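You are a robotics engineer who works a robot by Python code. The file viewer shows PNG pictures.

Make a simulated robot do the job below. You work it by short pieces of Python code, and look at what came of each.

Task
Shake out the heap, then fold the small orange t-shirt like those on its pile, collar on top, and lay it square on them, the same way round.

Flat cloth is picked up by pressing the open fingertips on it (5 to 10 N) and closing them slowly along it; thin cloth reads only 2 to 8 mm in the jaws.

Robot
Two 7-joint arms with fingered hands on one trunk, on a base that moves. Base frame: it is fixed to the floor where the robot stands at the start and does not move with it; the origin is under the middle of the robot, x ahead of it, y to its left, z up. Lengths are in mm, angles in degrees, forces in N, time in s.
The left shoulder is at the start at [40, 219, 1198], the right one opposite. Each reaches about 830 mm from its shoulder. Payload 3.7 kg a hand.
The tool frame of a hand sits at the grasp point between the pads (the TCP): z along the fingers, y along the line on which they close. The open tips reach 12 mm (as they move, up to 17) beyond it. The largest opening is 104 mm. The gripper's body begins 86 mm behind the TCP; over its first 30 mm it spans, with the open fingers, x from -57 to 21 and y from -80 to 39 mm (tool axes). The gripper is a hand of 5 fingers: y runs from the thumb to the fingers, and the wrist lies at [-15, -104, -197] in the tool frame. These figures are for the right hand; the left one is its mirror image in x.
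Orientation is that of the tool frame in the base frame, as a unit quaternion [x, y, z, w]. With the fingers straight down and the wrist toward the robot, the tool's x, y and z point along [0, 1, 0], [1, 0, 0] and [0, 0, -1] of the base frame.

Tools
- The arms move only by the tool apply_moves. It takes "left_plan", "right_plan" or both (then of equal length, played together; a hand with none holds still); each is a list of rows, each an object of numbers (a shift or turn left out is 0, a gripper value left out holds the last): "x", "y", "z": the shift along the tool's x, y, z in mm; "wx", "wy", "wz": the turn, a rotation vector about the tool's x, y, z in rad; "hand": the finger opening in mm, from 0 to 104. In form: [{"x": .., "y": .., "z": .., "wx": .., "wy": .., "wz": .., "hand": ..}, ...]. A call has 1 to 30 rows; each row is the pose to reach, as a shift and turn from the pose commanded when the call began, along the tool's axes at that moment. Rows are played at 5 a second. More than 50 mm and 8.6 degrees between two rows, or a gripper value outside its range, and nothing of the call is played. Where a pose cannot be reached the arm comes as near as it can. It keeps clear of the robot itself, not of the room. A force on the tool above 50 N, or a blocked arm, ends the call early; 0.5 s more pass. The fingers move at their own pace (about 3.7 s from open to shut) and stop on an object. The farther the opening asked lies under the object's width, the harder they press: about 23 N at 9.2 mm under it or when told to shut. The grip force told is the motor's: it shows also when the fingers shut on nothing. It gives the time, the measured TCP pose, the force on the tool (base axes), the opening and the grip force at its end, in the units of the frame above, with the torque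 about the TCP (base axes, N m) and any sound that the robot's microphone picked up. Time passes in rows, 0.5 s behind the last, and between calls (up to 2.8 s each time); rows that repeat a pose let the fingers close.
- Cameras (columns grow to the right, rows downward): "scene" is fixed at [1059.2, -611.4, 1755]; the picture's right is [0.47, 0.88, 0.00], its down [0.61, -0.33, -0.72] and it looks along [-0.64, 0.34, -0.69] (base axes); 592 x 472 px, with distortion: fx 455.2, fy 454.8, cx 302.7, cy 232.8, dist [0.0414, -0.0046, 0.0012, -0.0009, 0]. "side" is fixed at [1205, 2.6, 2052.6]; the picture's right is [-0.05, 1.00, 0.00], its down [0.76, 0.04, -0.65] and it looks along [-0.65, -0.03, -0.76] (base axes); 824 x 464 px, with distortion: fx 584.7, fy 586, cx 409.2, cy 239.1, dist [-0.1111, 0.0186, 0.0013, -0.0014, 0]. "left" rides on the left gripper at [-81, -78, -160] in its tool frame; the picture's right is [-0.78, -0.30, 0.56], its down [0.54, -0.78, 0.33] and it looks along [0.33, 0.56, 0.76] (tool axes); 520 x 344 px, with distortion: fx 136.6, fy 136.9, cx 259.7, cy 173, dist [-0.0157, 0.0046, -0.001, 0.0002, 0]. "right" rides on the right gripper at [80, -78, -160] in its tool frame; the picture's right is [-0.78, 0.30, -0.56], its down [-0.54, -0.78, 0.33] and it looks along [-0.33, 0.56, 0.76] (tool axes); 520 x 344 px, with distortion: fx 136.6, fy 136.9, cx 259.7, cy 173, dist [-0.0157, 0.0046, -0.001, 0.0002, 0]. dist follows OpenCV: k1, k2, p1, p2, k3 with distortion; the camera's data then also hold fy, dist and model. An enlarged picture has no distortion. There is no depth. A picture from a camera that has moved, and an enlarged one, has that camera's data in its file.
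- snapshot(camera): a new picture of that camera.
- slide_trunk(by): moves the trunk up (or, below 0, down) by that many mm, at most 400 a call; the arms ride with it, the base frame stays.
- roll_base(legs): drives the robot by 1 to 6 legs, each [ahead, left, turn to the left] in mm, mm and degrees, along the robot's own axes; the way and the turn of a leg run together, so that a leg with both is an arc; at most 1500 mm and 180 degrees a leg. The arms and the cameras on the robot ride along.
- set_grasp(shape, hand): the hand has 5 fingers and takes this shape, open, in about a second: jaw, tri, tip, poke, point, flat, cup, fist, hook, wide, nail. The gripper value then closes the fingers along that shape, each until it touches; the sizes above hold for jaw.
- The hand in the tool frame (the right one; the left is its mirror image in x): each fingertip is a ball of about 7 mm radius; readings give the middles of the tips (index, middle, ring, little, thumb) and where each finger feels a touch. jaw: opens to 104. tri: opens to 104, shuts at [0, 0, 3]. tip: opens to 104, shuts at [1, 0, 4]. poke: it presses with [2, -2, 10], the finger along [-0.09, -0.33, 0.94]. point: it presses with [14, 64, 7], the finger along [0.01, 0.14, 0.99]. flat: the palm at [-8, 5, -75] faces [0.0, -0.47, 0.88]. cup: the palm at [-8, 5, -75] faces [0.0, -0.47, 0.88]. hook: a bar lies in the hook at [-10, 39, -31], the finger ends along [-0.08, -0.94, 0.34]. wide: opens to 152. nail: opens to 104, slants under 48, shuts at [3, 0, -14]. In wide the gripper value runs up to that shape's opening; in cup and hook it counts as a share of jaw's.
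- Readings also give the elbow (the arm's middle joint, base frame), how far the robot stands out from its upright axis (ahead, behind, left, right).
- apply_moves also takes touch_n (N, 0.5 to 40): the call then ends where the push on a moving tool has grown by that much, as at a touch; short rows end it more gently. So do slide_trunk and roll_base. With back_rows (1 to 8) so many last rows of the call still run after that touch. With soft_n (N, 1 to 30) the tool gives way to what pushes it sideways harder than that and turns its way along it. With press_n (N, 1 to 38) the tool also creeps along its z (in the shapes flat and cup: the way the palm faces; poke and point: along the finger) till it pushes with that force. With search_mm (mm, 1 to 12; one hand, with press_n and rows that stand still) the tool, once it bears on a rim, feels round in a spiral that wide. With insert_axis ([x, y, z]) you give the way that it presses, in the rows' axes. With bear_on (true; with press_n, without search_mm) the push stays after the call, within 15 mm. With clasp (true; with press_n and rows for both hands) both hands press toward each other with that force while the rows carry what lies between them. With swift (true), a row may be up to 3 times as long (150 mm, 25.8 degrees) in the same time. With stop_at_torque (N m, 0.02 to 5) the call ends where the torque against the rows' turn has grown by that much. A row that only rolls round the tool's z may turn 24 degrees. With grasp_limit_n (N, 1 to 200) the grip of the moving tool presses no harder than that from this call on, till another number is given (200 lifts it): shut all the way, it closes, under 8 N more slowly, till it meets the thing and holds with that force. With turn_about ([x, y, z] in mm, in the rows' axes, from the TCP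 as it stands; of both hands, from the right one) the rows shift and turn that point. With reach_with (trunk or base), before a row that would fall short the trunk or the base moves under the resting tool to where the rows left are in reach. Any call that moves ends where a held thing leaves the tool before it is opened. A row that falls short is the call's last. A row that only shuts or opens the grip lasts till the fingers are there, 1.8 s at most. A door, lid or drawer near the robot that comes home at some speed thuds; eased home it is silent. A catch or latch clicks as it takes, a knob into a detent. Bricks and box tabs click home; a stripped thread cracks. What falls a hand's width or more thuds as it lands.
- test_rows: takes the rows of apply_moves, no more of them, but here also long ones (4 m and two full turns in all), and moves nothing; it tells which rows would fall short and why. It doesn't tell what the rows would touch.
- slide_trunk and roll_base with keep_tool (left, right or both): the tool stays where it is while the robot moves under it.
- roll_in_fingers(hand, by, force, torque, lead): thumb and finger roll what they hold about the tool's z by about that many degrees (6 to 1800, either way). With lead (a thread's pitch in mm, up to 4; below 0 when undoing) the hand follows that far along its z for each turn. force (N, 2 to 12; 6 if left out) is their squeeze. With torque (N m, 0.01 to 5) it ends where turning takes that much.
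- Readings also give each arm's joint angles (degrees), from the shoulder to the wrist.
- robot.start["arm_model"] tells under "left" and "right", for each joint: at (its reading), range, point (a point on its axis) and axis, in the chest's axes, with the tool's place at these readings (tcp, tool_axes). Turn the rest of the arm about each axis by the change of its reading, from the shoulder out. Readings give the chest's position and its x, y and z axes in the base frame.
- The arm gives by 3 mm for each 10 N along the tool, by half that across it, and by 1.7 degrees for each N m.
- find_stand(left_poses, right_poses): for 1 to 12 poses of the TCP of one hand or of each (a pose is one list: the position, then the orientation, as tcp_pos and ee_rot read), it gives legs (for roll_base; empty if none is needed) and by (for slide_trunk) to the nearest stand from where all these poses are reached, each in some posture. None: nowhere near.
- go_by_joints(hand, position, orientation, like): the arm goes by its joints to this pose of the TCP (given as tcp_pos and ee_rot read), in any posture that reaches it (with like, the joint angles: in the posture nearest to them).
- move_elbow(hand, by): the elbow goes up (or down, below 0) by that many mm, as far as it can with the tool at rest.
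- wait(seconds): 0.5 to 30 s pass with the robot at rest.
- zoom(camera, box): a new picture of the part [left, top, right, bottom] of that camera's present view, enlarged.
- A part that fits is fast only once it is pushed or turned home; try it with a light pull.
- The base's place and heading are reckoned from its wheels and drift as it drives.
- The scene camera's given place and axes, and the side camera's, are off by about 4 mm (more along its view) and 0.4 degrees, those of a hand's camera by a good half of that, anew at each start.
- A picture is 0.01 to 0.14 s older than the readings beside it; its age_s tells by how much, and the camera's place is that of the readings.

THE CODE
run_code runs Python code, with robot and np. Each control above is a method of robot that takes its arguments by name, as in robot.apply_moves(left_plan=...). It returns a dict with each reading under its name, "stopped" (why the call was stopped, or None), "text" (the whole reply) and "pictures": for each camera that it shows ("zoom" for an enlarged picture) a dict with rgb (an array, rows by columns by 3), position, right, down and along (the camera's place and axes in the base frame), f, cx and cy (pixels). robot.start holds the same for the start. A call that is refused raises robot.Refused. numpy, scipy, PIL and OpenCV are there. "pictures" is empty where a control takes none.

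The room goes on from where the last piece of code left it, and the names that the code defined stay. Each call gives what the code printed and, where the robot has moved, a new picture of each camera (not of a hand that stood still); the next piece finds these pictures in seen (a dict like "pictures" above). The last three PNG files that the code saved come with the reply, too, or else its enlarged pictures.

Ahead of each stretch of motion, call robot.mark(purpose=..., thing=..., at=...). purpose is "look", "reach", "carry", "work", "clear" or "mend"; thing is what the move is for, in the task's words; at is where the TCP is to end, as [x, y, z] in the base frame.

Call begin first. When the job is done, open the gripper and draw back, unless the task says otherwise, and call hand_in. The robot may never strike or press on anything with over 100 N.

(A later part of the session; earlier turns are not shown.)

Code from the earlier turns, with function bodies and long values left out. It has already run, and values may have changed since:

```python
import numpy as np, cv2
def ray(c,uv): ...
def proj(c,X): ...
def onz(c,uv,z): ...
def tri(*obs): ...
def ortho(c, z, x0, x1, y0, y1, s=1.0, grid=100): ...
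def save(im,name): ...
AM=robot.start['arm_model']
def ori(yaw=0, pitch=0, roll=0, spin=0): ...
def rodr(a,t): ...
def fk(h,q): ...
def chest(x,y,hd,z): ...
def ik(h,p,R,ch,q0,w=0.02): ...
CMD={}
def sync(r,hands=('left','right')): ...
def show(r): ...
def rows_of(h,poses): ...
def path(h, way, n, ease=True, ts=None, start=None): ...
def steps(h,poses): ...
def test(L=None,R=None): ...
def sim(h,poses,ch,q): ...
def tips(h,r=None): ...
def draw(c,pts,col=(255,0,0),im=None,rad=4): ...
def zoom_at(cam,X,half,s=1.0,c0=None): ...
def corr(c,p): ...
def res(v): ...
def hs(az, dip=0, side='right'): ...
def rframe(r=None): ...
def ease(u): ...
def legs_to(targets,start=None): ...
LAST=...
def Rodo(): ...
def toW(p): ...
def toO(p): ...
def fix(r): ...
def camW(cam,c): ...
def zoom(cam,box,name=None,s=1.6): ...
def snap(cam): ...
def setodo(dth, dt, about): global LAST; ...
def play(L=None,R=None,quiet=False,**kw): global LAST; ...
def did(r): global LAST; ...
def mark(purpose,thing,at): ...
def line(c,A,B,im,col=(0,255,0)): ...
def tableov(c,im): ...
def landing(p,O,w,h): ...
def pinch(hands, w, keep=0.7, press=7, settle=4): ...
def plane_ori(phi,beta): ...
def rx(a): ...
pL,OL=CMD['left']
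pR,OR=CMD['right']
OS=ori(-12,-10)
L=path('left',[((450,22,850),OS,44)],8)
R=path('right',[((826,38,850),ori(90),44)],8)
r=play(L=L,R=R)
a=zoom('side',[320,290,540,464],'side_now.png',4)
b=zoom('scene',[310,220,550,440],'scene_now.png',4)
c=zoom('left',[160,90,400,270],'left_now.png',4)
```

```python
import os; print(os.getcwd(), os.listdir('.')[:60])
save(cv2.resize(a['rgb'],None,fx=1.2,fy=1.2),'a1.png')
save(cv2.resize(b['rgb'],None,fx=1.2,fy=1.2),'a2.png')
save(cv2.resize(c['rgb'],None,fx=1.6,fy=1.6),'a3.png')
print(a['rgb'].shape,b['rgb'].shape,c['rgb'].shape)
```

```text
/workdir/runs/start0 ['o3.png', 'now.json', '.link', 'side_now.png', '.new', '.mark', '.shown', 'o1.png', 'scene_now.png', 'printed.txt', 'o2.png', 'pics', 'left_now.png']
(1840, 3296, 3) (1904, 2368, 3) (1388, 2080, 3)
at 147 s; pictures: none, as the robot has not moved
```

View /workdir/runs/start0/side_now.png

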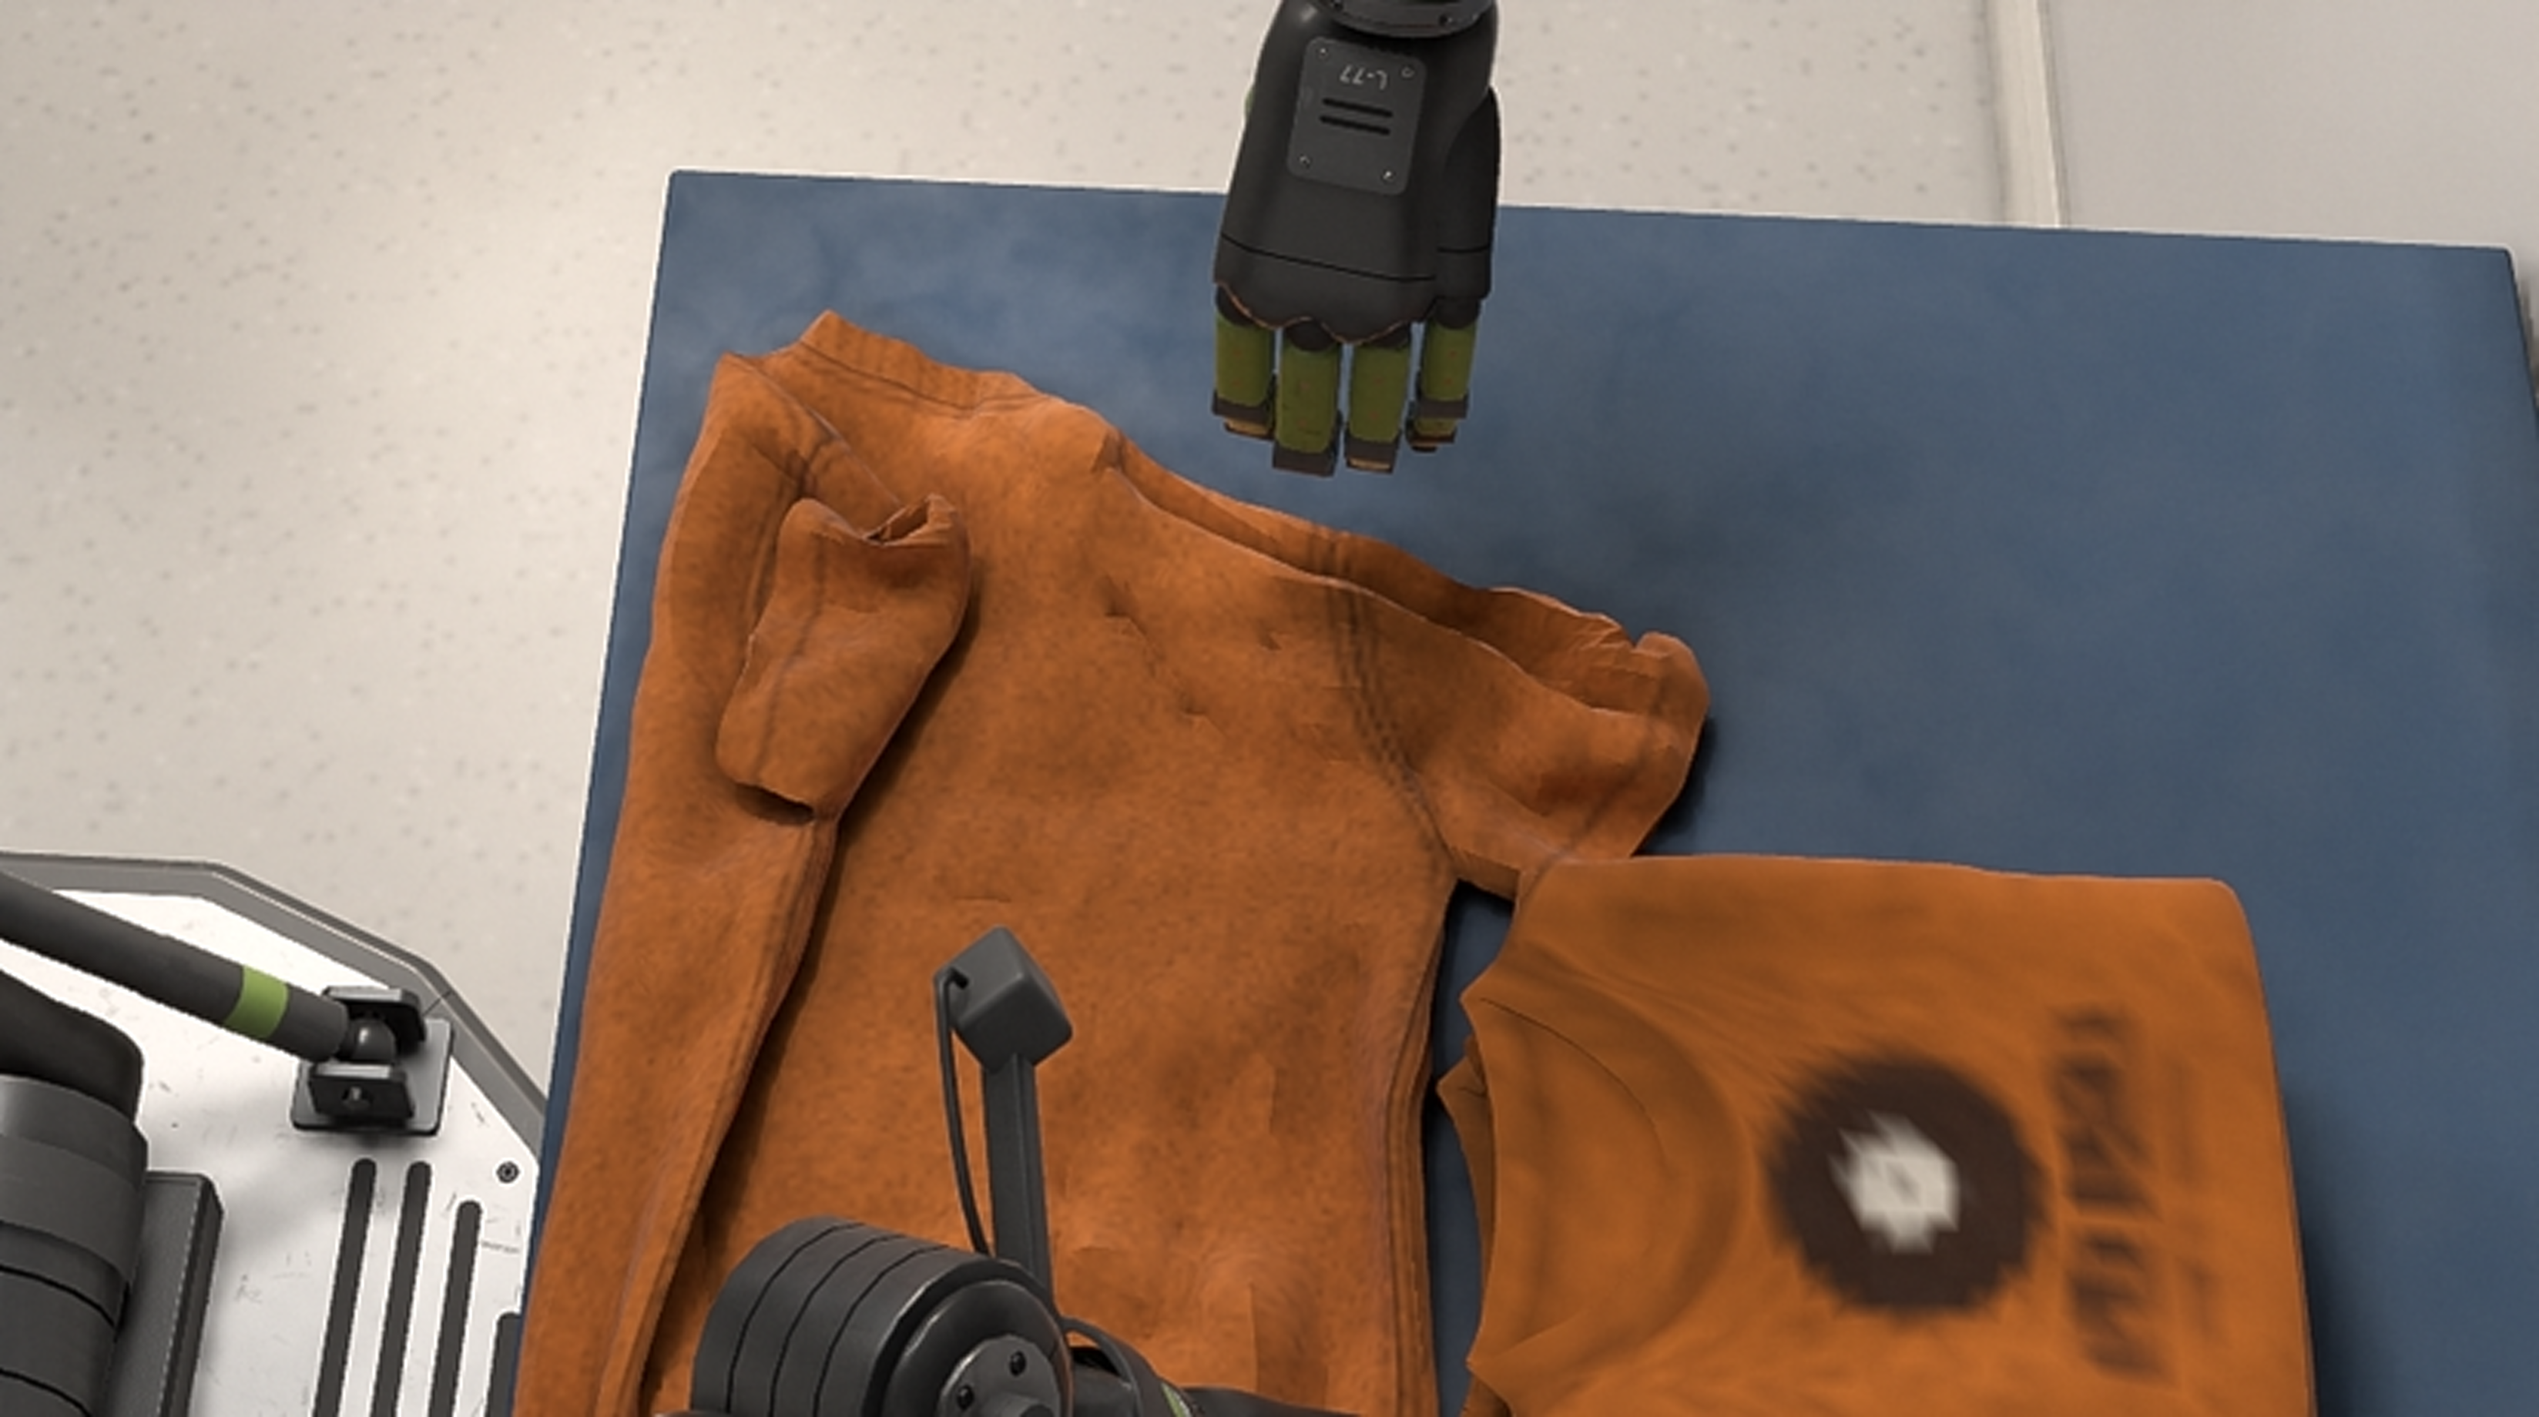

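```python
a=zoom('side',[320,290,540,464],'o1.png',1.3)
b=zoom('scene',[310,220,550,440],'o2.png',1.6)
c=zoom('left',[160,90,400,270],'o3.png',2)
print(a['rgb'].shape,b['rgb'].shape,c['rgb'].shape)
```

```text
(598, 1071, 3) (762, 947, 3) (694, 1040, 3)
at 147 s; pictures: o1.png, o2.png, o3.png
```

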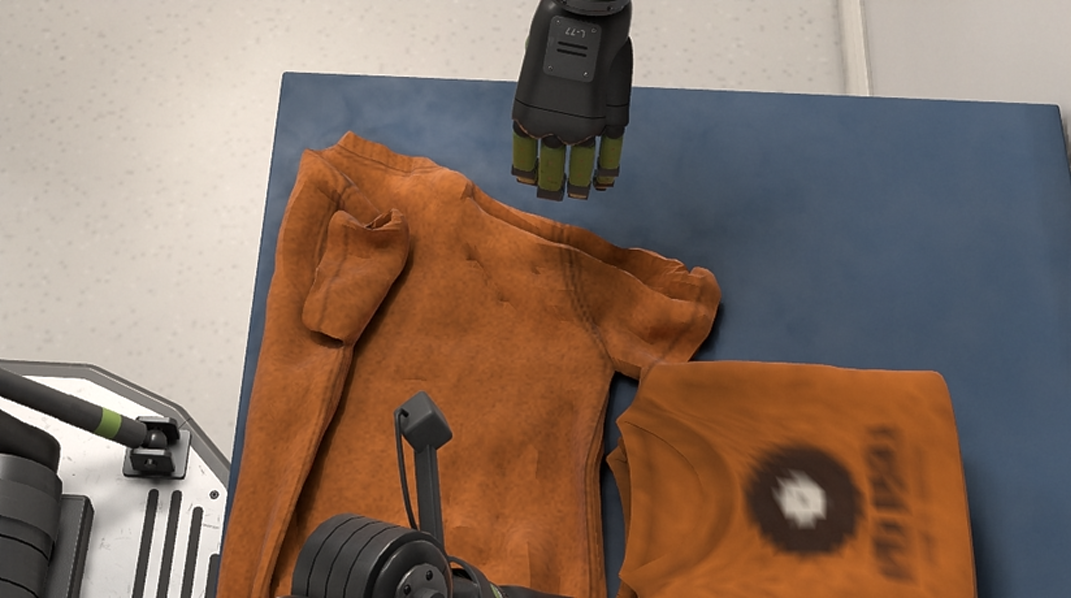

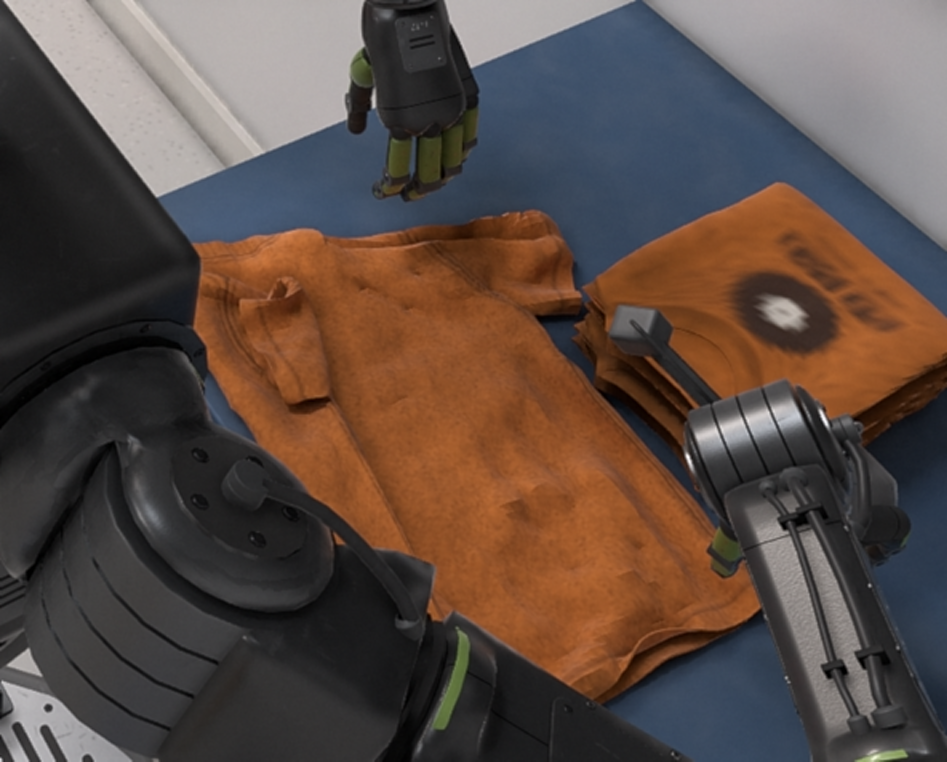

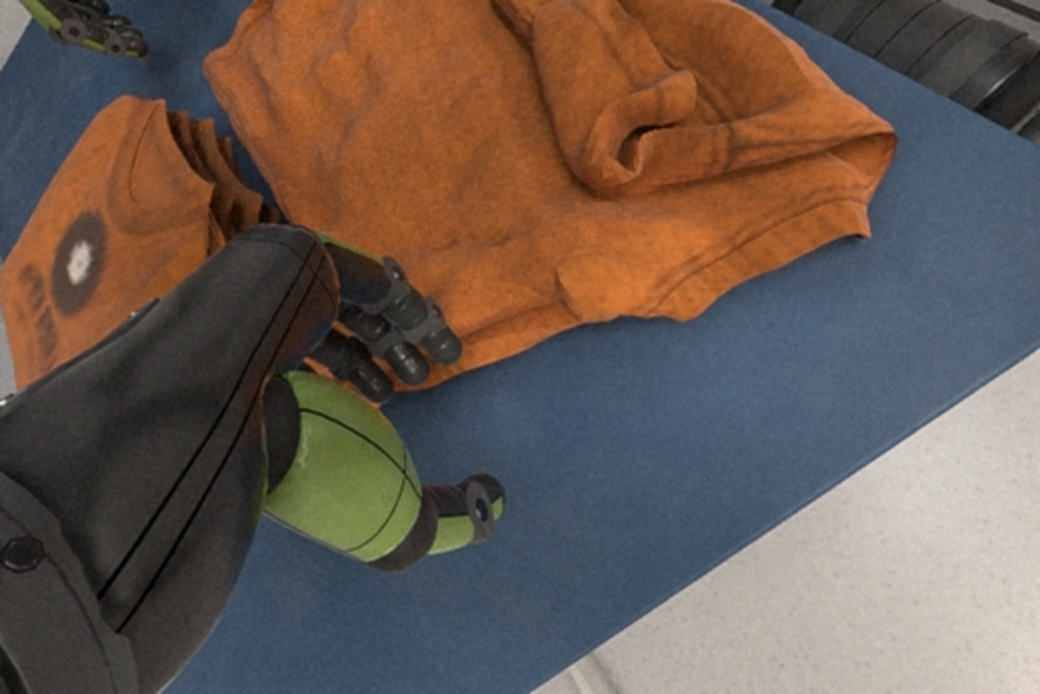

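```python
OS=CMD['left'][1]
pL=np.array([459.5,22.7,800]); pR=np.array([825.4,38.4,798])
lp=landing(pL,OS,44,'left'); rp=landing(pR,ori(90),44,'right'); print(lp.round(0),rp.round(0))
def oview(c,z,x0,x1,y0,y1,s,pts=None,grid=50):
    im=ortho(c,z,x0,x1,y0,y1,s,grid)
    if pts is not None:
        for p in pts: cv2.circle(im,(int((y1-p[1])*s),int((x1-p[0])*s)),int(7*s),(0,255,0),1,cv2.LINE_AA)
    return im
save(oview(a,788,390,650,-200,160,2.8,lp),'o1.png')
save(oview(b,788,390,900,-200,160,1.8,np.r_[lp,rp]),'o2.png')
cr2=zoom('right',[140,90,380,270],None,2)
save(oview(cr2,786,650,900,-200,160,2.6,rp),'o3.png')
```

```text
[[486.  11. 791.]
 [489.  28. 791.]
 [493.  43. 795.]
 [431.  29. 802.]] [[819.  67. 794.]
 [836.  67. 794.]
 [852.  67. 798.]
 [825.   9. 795.]]
at 147 s; pictures: o1.png, o2.png, o3.png
```

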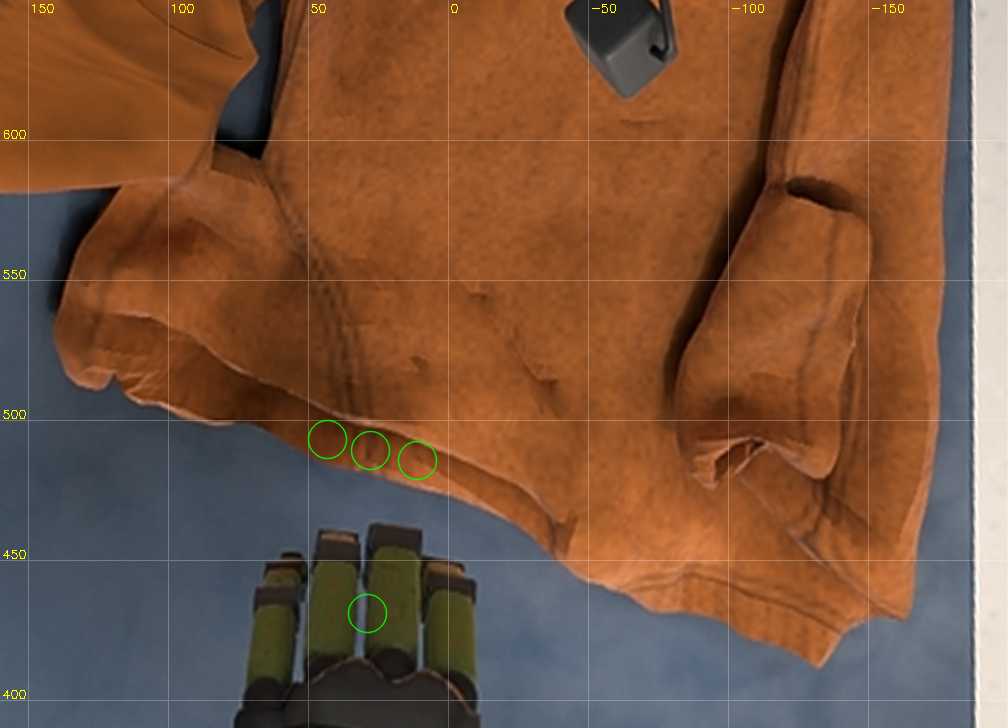

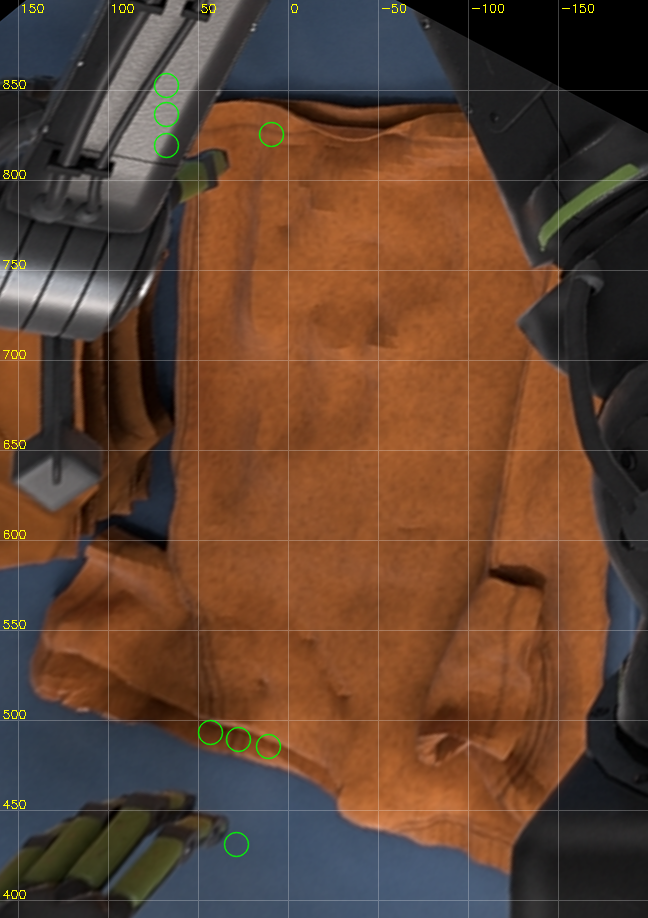

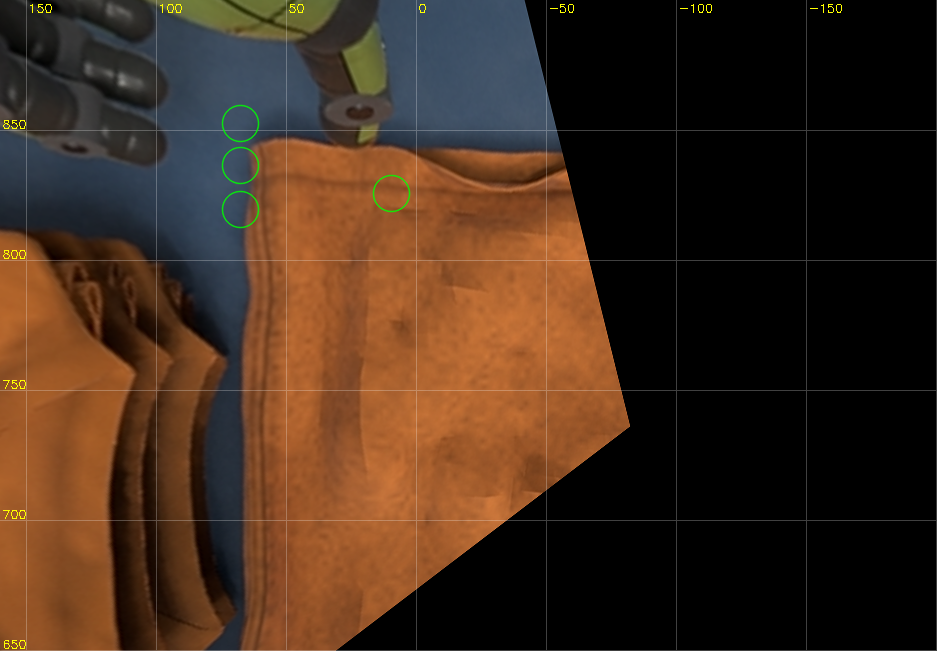

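```python
mark('reach','small orange t-shirt (far hem corner and shoulder pleat)',[825,49,798])
L=path('left',[([458.5,22.7,803],OS,44)],4)
R=path('right',[([825.4,49,798],ori(90),36)],4)
r=play(L=L,R=R)
mark('work','small orange t-shirt (pinch hem corner, stroke out shoulder pleat)',[426,26,798])
pl,Ol=CMD['left']; pr,Or=CMD['right']; yv=Or.apply([0,1,0]); w=36
ws=list(np.arange(w-6,0,-6))+[0]
R=[(pr,Or,w)]*4+[(pr-yv*0.7*(w-max(g,5))/2,Or,g) for g in ws]; R+=[R[-1]]*3
n=len(R)-5
L=[(pl,Ol,44)]*5+[(pl+np.array([-32,3,0])*(k+1)/n,Ol,44) for k in range(n)]
r=play(L=L,R=R,press_n=6)
print(tips('left').round(0),tips('right').round(0))
a=zoom('side',[320,290,540,464],'o1.png',1.3)
c=zoom('right',[170,140,320,250],'o2.png',1.6)
c2=zoom('left',[160,90,400,270],'o3.png',2)
```

```text
t 148.7 stopped None base [602.6, -463.6, 89.6] chest z 1198.0 out [570.0, 320.0, 460.0, 520.0]
  left [458.8, 23.1, 802.7] F [-0.2, -0.5, 0.0] w 43.8 g 0.1 q [63.1, 35.5, -80.5, 77.3, 95.5, -66.6, -67.4] elb [215.0, -174.0, 1079.0]
  right [824.9, 49.4, 797.9] F [0.1, 0.1, -0.2] w 36.5 g 0.0 q [59.2, 50.5, -87.5, 101.7, 29.9, -55.6, 70.0] elb [1054.0, -236.0, 1088.0]
   ["left joints allow a turn about the tool's z of: [120.0, -210.0]", "right joints allow a turn about the tool's z of: [140.0, -30.0]"]
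   left off plan by 7.4
   right off plan by 8.0
t 151.8 stopped None base [602.6, -463.6, 89.6] chest z 1197.8 out [570.0, 320.0, 470.0, 520.0]
  left [426.3, 26.8, 795.7] F [1.4, -0.8, 3.9] w 44.2 g 0.1 q [61.6, 38.1, -78.9, 74.8, 97.2, -67.5, -73.1] elb [203.0, -185.0, 1077.0]
  right [824.1, 38.8, 790.1] F [-0.7, -0.9, 5.7] w 0.0 g 22.9 q [57.4, 51.0, -87.3, 102.8, 27.9, -55.4, 71.3] elb [1055.0, -241.0, 1083.0]
   ["left joints allow a turn about the tool's z of: [110.0, -160.0]", "right joints allow a turn about the tool's z of: [140.0, -40.0]"]
[[452.  15. 787.]
 [456.  32. 786.]
 [460.  48. 791.]
 [468.  62. 802.]
 [397.  33. 797.]] [[818.  43. 785.]
 [834.  43. 785.]
 [852.  39. 790.]
 [866.  41. 803.]
 [825.  30. 786.]]
at 152 s; pictures: scene, right, left, side, o1.png, o2.png, o3.png
```

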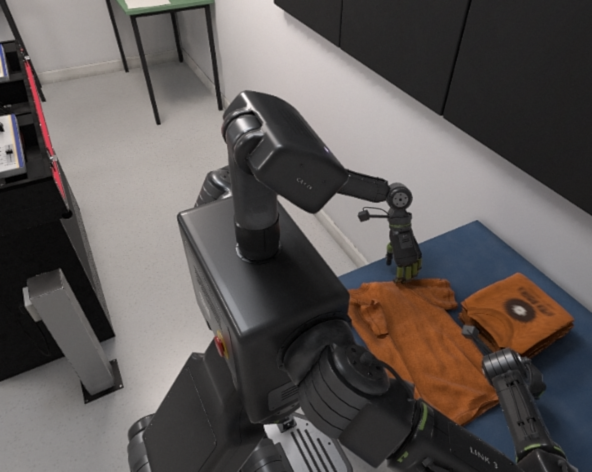

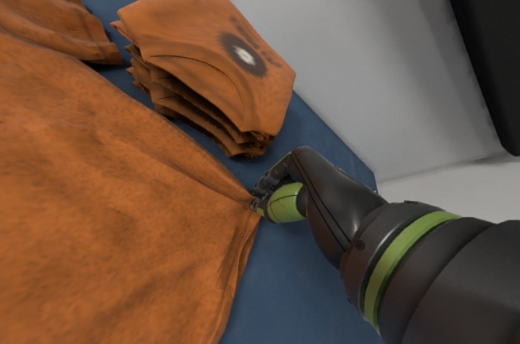

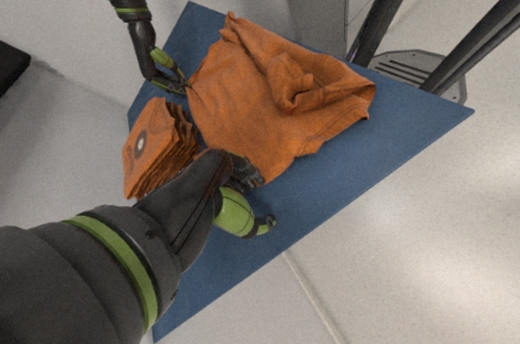

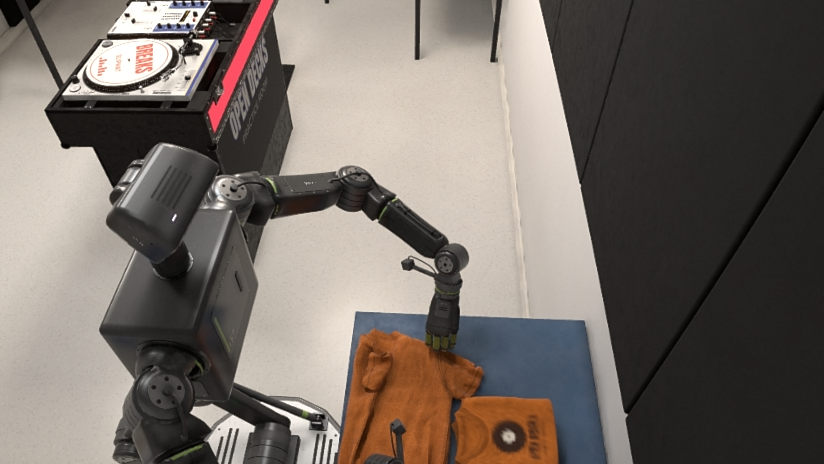

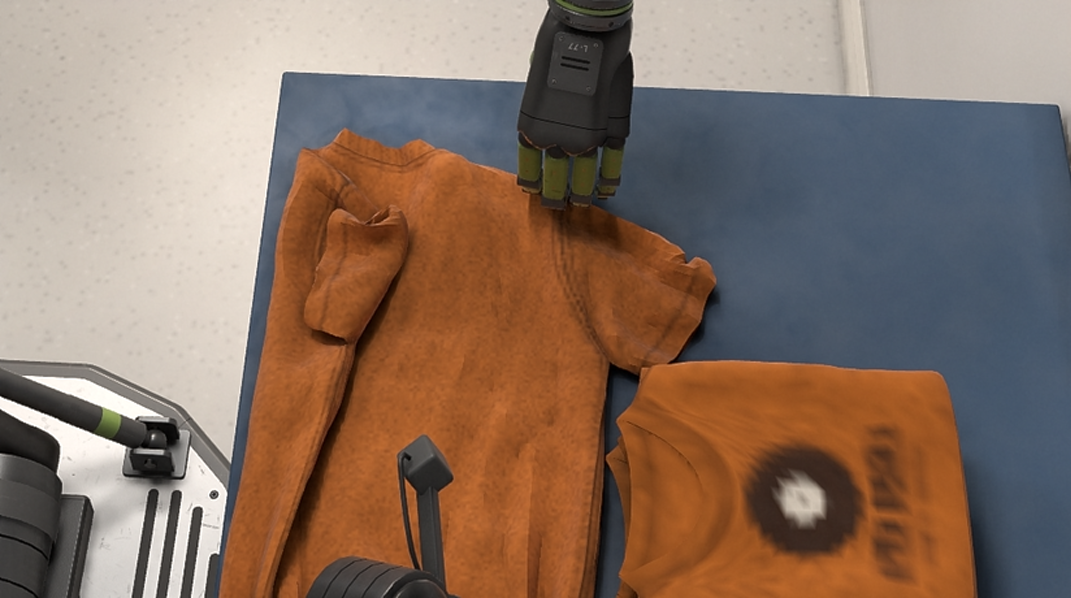

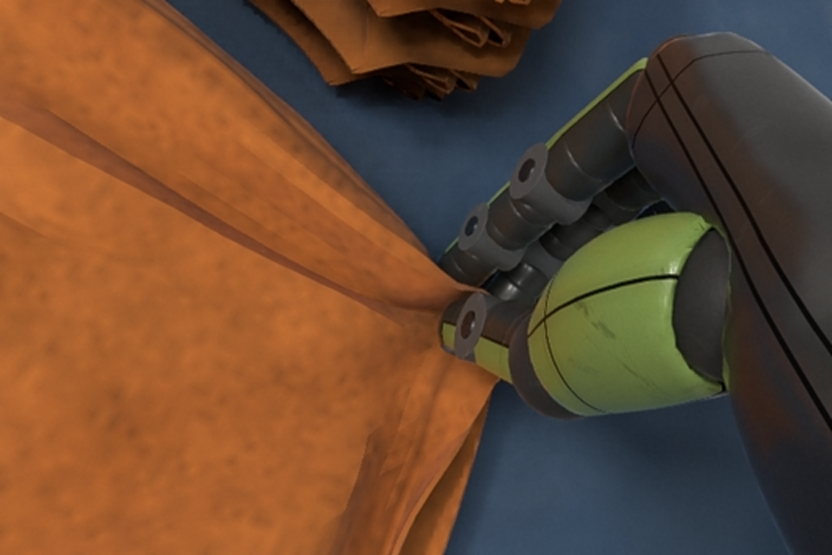

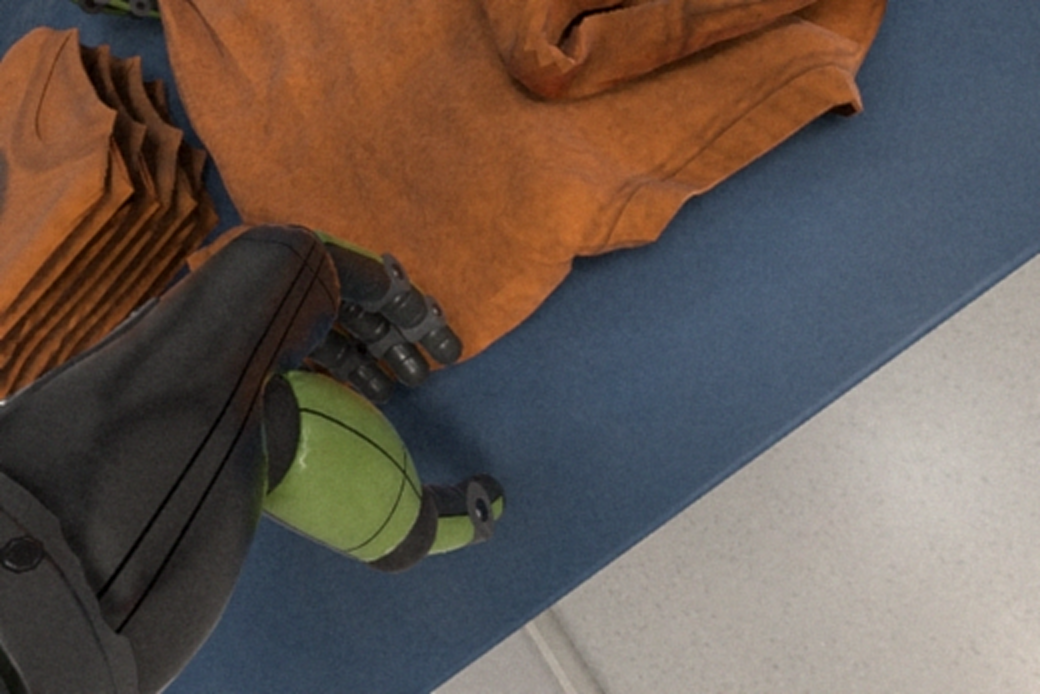

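```python
a=zoom('side',[320,290,540,464],None,1.3); b=zoom('scene',[310,220,550,440],None,1.6)
save(oview(a,786,390,680,-200,160,2.8),'o1.png')
save(oview(b,786,390,900,-200,160,1.9),'o2.png')
cr2=snap('right')
save(oview(cr2,786,450,900,-220,160,2.0),'o3.png')
```

```text
at 152 s; pictures: o1.png, o2.png, o3.png
```

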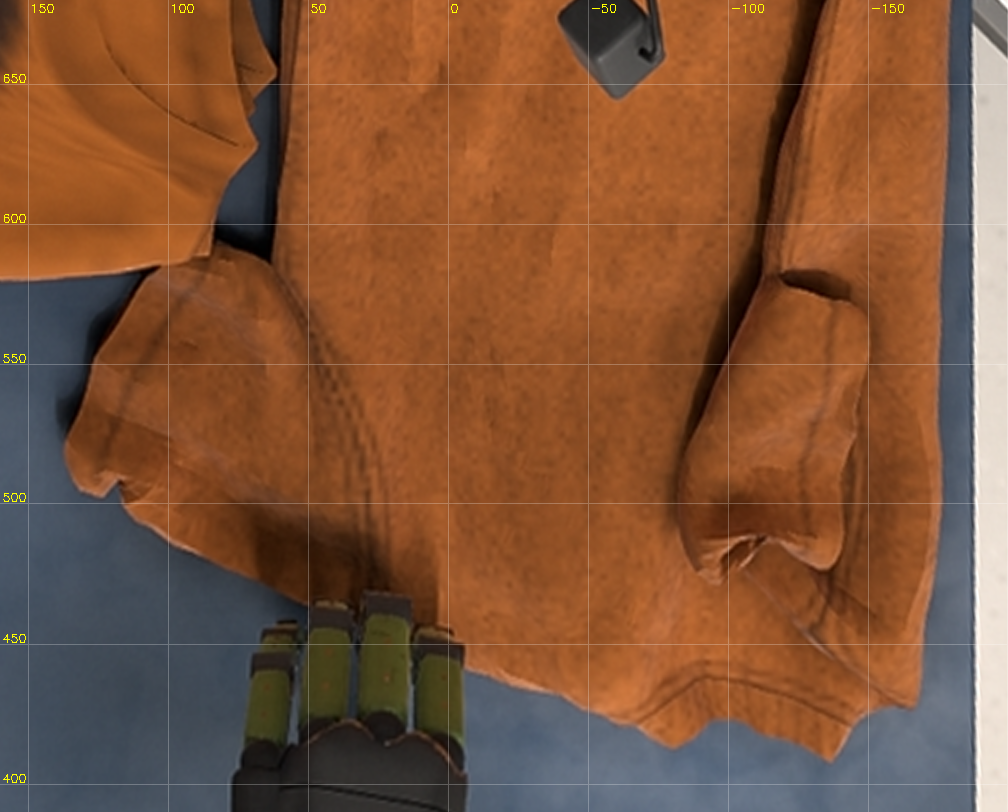

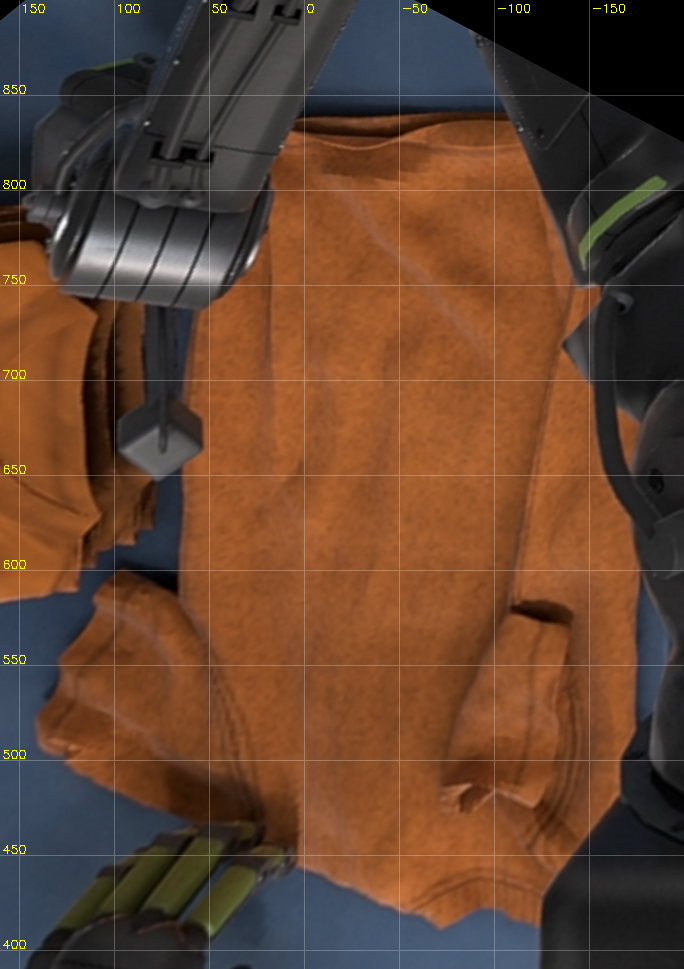

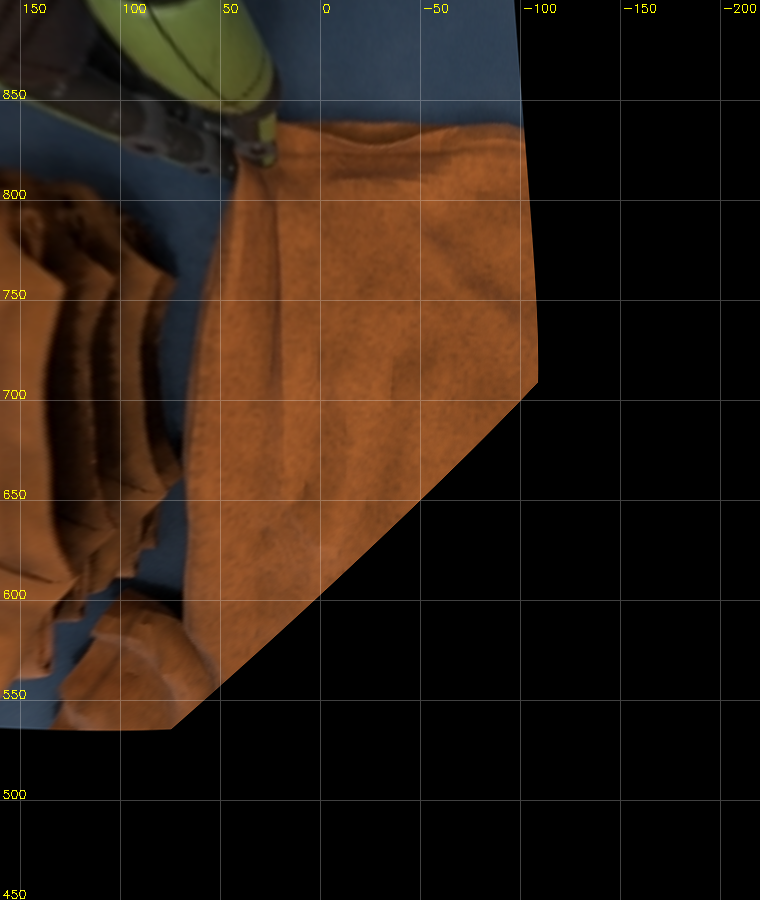

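```python
OC=ori(72); pC=np.array([526,121,803.])
lp=landing(pC,OC,38,'left'); print(lp.round(0))
save(oview(a,790,430,640,-20,170,4,lp),'o1.png')
L=path('left',[([428,29,818],ori(-8,-9),44),([480,80,850],ori(35,-4),40),([524,119,830],OC,38),(pC,OC,38)],18,ts=[0.14,0.5,0.84,1])
test(L=L)
ch=chest(602.6,-463.6,89.6,1198)
q=np.array(LAST['left_joints'] if 'left_joints' in LAST else [61.6, 38.1, -78.9, 74.8, 97.2, -67.5, -73.1])
print([k for k in LAST if 'left' in k])
for p,O in [(pC,OC),([524,10,890],ori(90)),([522,-95,822],ori(105)),([522,-140,826],ori(105))]:
    q,e,pts=ik('left',p,O,ch,q); print(q.round(0),round(e,1),pts[3].round(0))
print(AM['left']['range'])
q=np.array([57.4, 51.0, -87.3, 102.8, 27.9, -55.4, 71.3])
for p,O in [([824,10,820],ori(90)),([824,-17,804],ori(90)),([824,-60,806],ori(90))]:
    q,e,pts=ik('right',p,O,ch,q); print(q.round(0),round(e,1),pts[3].round(0))
print(AM['right']['range'])
```

```text
[[540. 144. 799.]
 [524. 149. 799.]
 [508. 154. 803.]
 [518.  96. 800.]]
steps L (np.float64(18.4), np.float64(8.5))
every row is in reach
left fingertips at the last pose, as now bent (base frame): [[566.0, 131.0, 797.0], [550.0, 137.0, 796.0], [534.0, 142.0, 800.0], [521.0, 149.0, 813.0], [541.0, 77.0, 797.0]]
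['left_tcp_pos', 'left_ee_rot', 'left_force', 'left_wrist_torque', 'left_grip_width', 'left_gripper_force', 'left_shape', 'left_fingertips', 'left_joint angles', 'left_elbow', "left joints allow a turn about the tool's z of", 'trunk travel left (down, up)']
[ 46.  20. -55.  77.  30. -60.  29.] 0.0 [ 291. -199.  995.]
[ 39.  24. -51. 113.  16. -95.  55.] 0.0 [ 271. -227.  977.]
[  23.   24.  -60.  123.   -4. -105.   74.] 0.0 [ 273. -298.  929.]
[  19.   25.  -64.  130.   -9. -110.   77.] 0.0 [ 269. -317.  923.]
[[-66.0, 170.0], [-23.0, 147.0], [-147.0, 147.0], [2.0, 144.0], [-164.0, 164.0], [-115.0, 115.0], [-172.0, 172.0]]
[ 59.  55. -87. 111.  29. -60.  72.] 0.0 [1070. -258. 1096.]
[ 55.  56. -88. 114.  24. -60.  76.] 0.0 [1076. -271. 1090.]
[ 52.  60. -89. 123.  19. -64.  81.] 0.0 [1088. -291. 1092.]
[[-66.0, 170.0], [-23.0, 147.0], [-147.0, 147.0], [2.0, 144.0], [-164.0, 164.0], [-115.0, 115.0], [-172.0, 172.0]]
at 152 s; pictures: scene, side, o1.png
```

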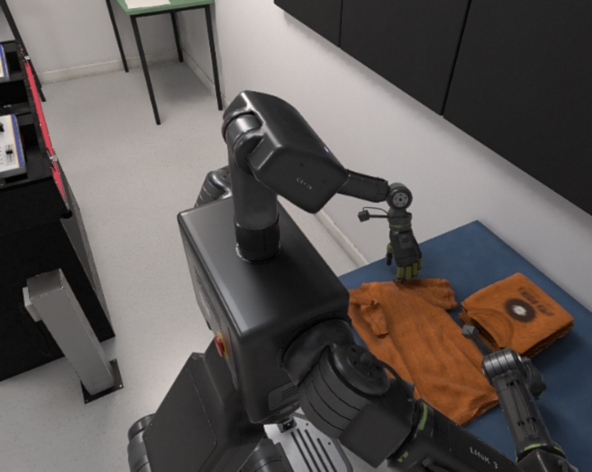

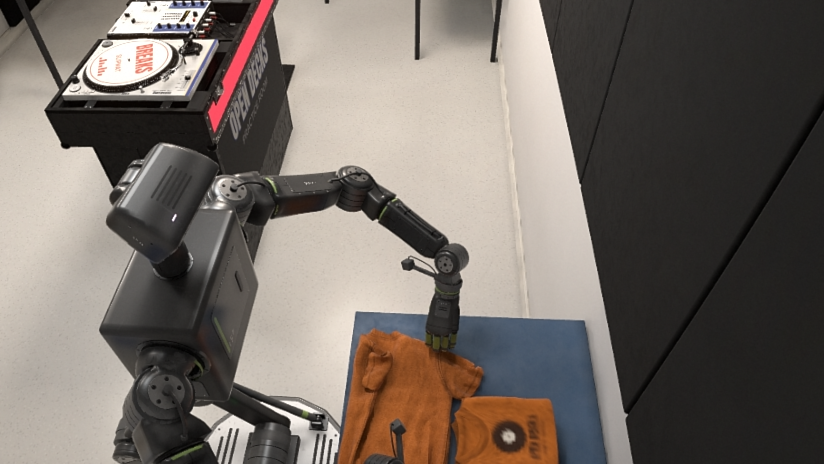

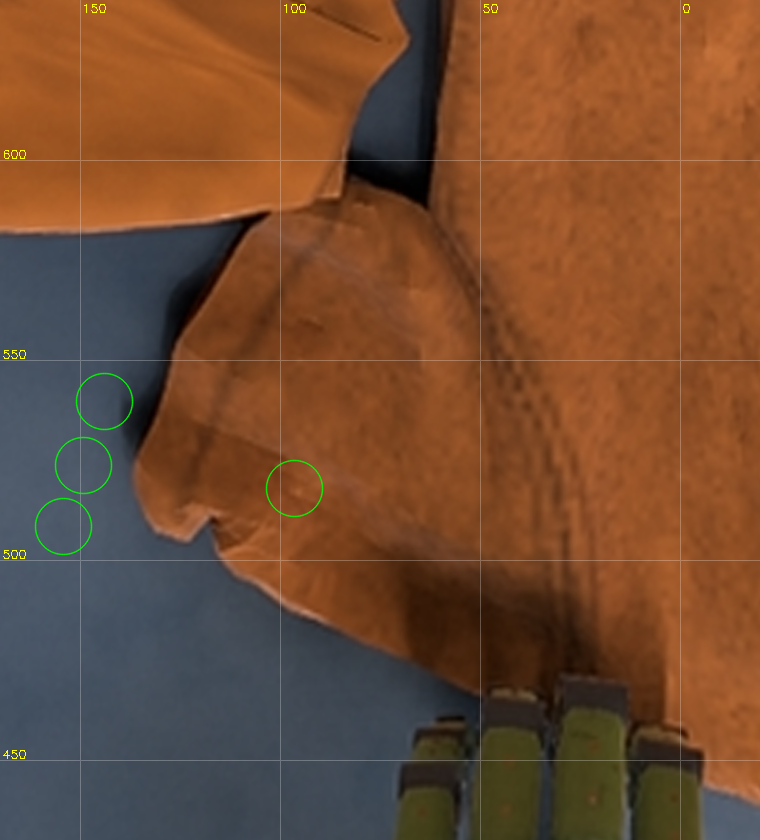

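```python
pC=np.array([527,121,800.])
mark('reach','small orange t-shirt (far sleeve cuff)',pC)
L=path('left',[([428,29,818],ori(-8,-9),44),([480,80,850],ori(35,-4),38),([525,119,830],OC,38),(pC,OC,38)],19,ts=[0.14,0.5,0.84,1])
r=play(L=L)
r=pinch(['left'],38,keep=-0.7,press=7,settle=3)
a=zoom('side',[320,290,540,464],'o1.png',1.3)
c2=zoom('left',[200,140,350,250],'o2.png',1.6)
print(tips('left').round(0))
```

```text
t 156.8 stopped None base [602.6, -463.6, 89.6] chest z 1197.0 out [650.0, 320.0, 420.0, 520.0]
  left [525.2, 121.5, 797.2] F [-0.3, -0.3, 0.1] w 36.5 g 0.0 q [58.9, 26.2, -79.3, 79.3, 37.1, -52.8, 45.4] elb [261.0, -164.0, 1049.0]
  right [824.1, 38.9, 790.1] F [-0.6, -0.8, 5.8] w 0.0 g 22.9 q [57.4, 51.2, -87.2, 103.0, 27.9, -55.5, 71.3] elb [1056.0, -242.0, 1083.0]
   ["left joints allow a turn about the tool's z of: [80.0, -100.0]"]
   left off plan by 10.4
t 159.5 stopped None base [602.6, -463.6, 89.6] chest z 1197.1 out [630.0, 320.0, 420.0, 520.0]
  left [522.0, 112.9, 790.1] F [-1.0, 2.1, 8.7] w 9.9 g 22.8 q [57.1, 27.5, -79.1, 81.3, 34.7, -52.2, 46.9] elb [254.0, -171.0, 1043.0]
  right [824.1, 38.9, 790.2] F [-0.2, -0.6, 5.3] w 0.0 g 22.7 q [57.5, 51.0, -87.2, 102.8, 27.9, -55.5, 71.2] elb [1055.0, -241.0, 1083.0]
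   ["left joints allow a turn about the tool's z of: [80.0, -110.0]", 'left_touch: [[-10.8, 13.4, 12.1], -, -, -, -]']
left [[-7.1, 14.4, 3.6], [11.1, 11.0, 3.2], [27.3, 7.9, 0.5], [43.0, 10.5, -11.5], [-2.0, -1.9, -0.9]] [0.18, -0.12, 0.08]
[[533. 124. 787.]
 [515. 127. 787.]
 [498. 129. 790.]
 [484. 136. 802.]
 [523. 110. 791.]]
at 159 s; pictures: scene, left, side, o1.png, o2.png
```

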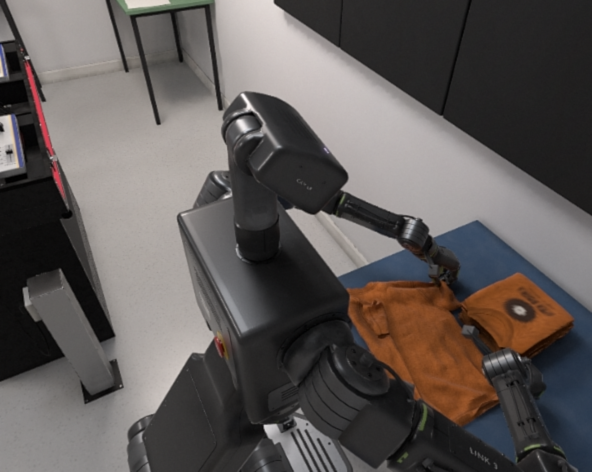

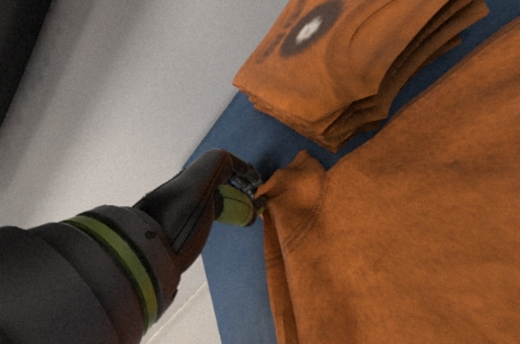

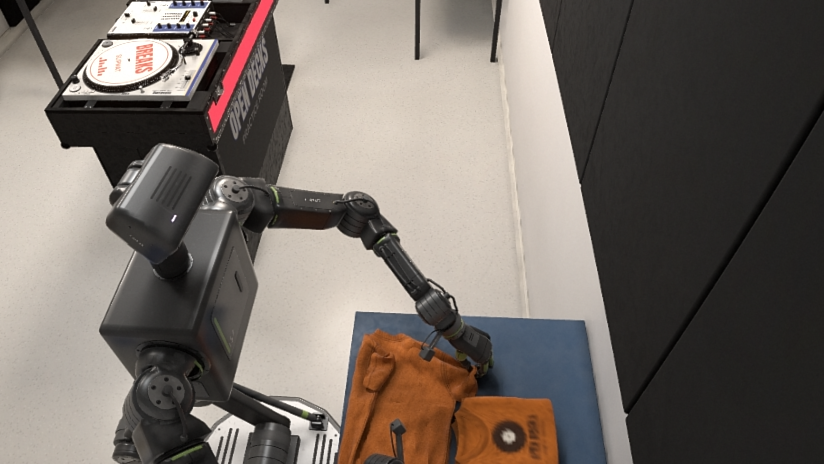

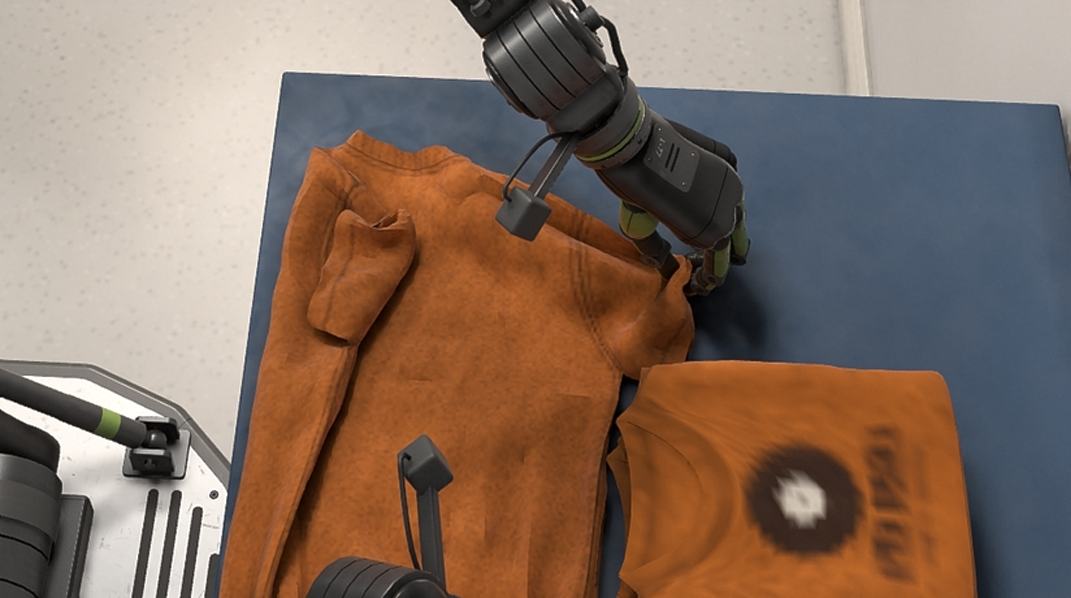

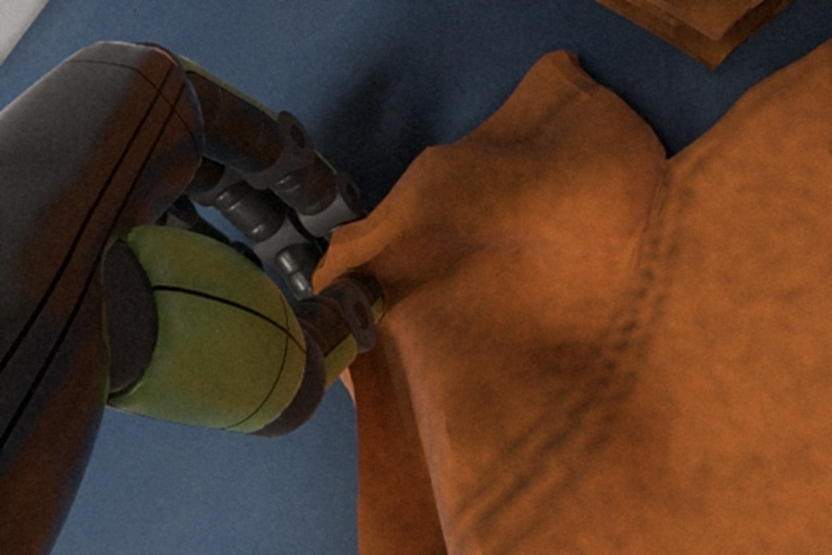

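```python
b=zoom('scene',[310,220,550,440],None,1.6)
save(oview(a,786,390,680,-200,160,2.8),'o1.png')
b2=zoom('scene',[340,255,480,345],'o2.png',1.8)
c3=snap('left'); save(cv2.resize(c3['rgb'],None,fx=2,fy=2,interpolation=cv2.INTER_CUBIC),'o3.png')
```

```text
at 159 s; pictures: o1.png, o2.png, o3.png
```

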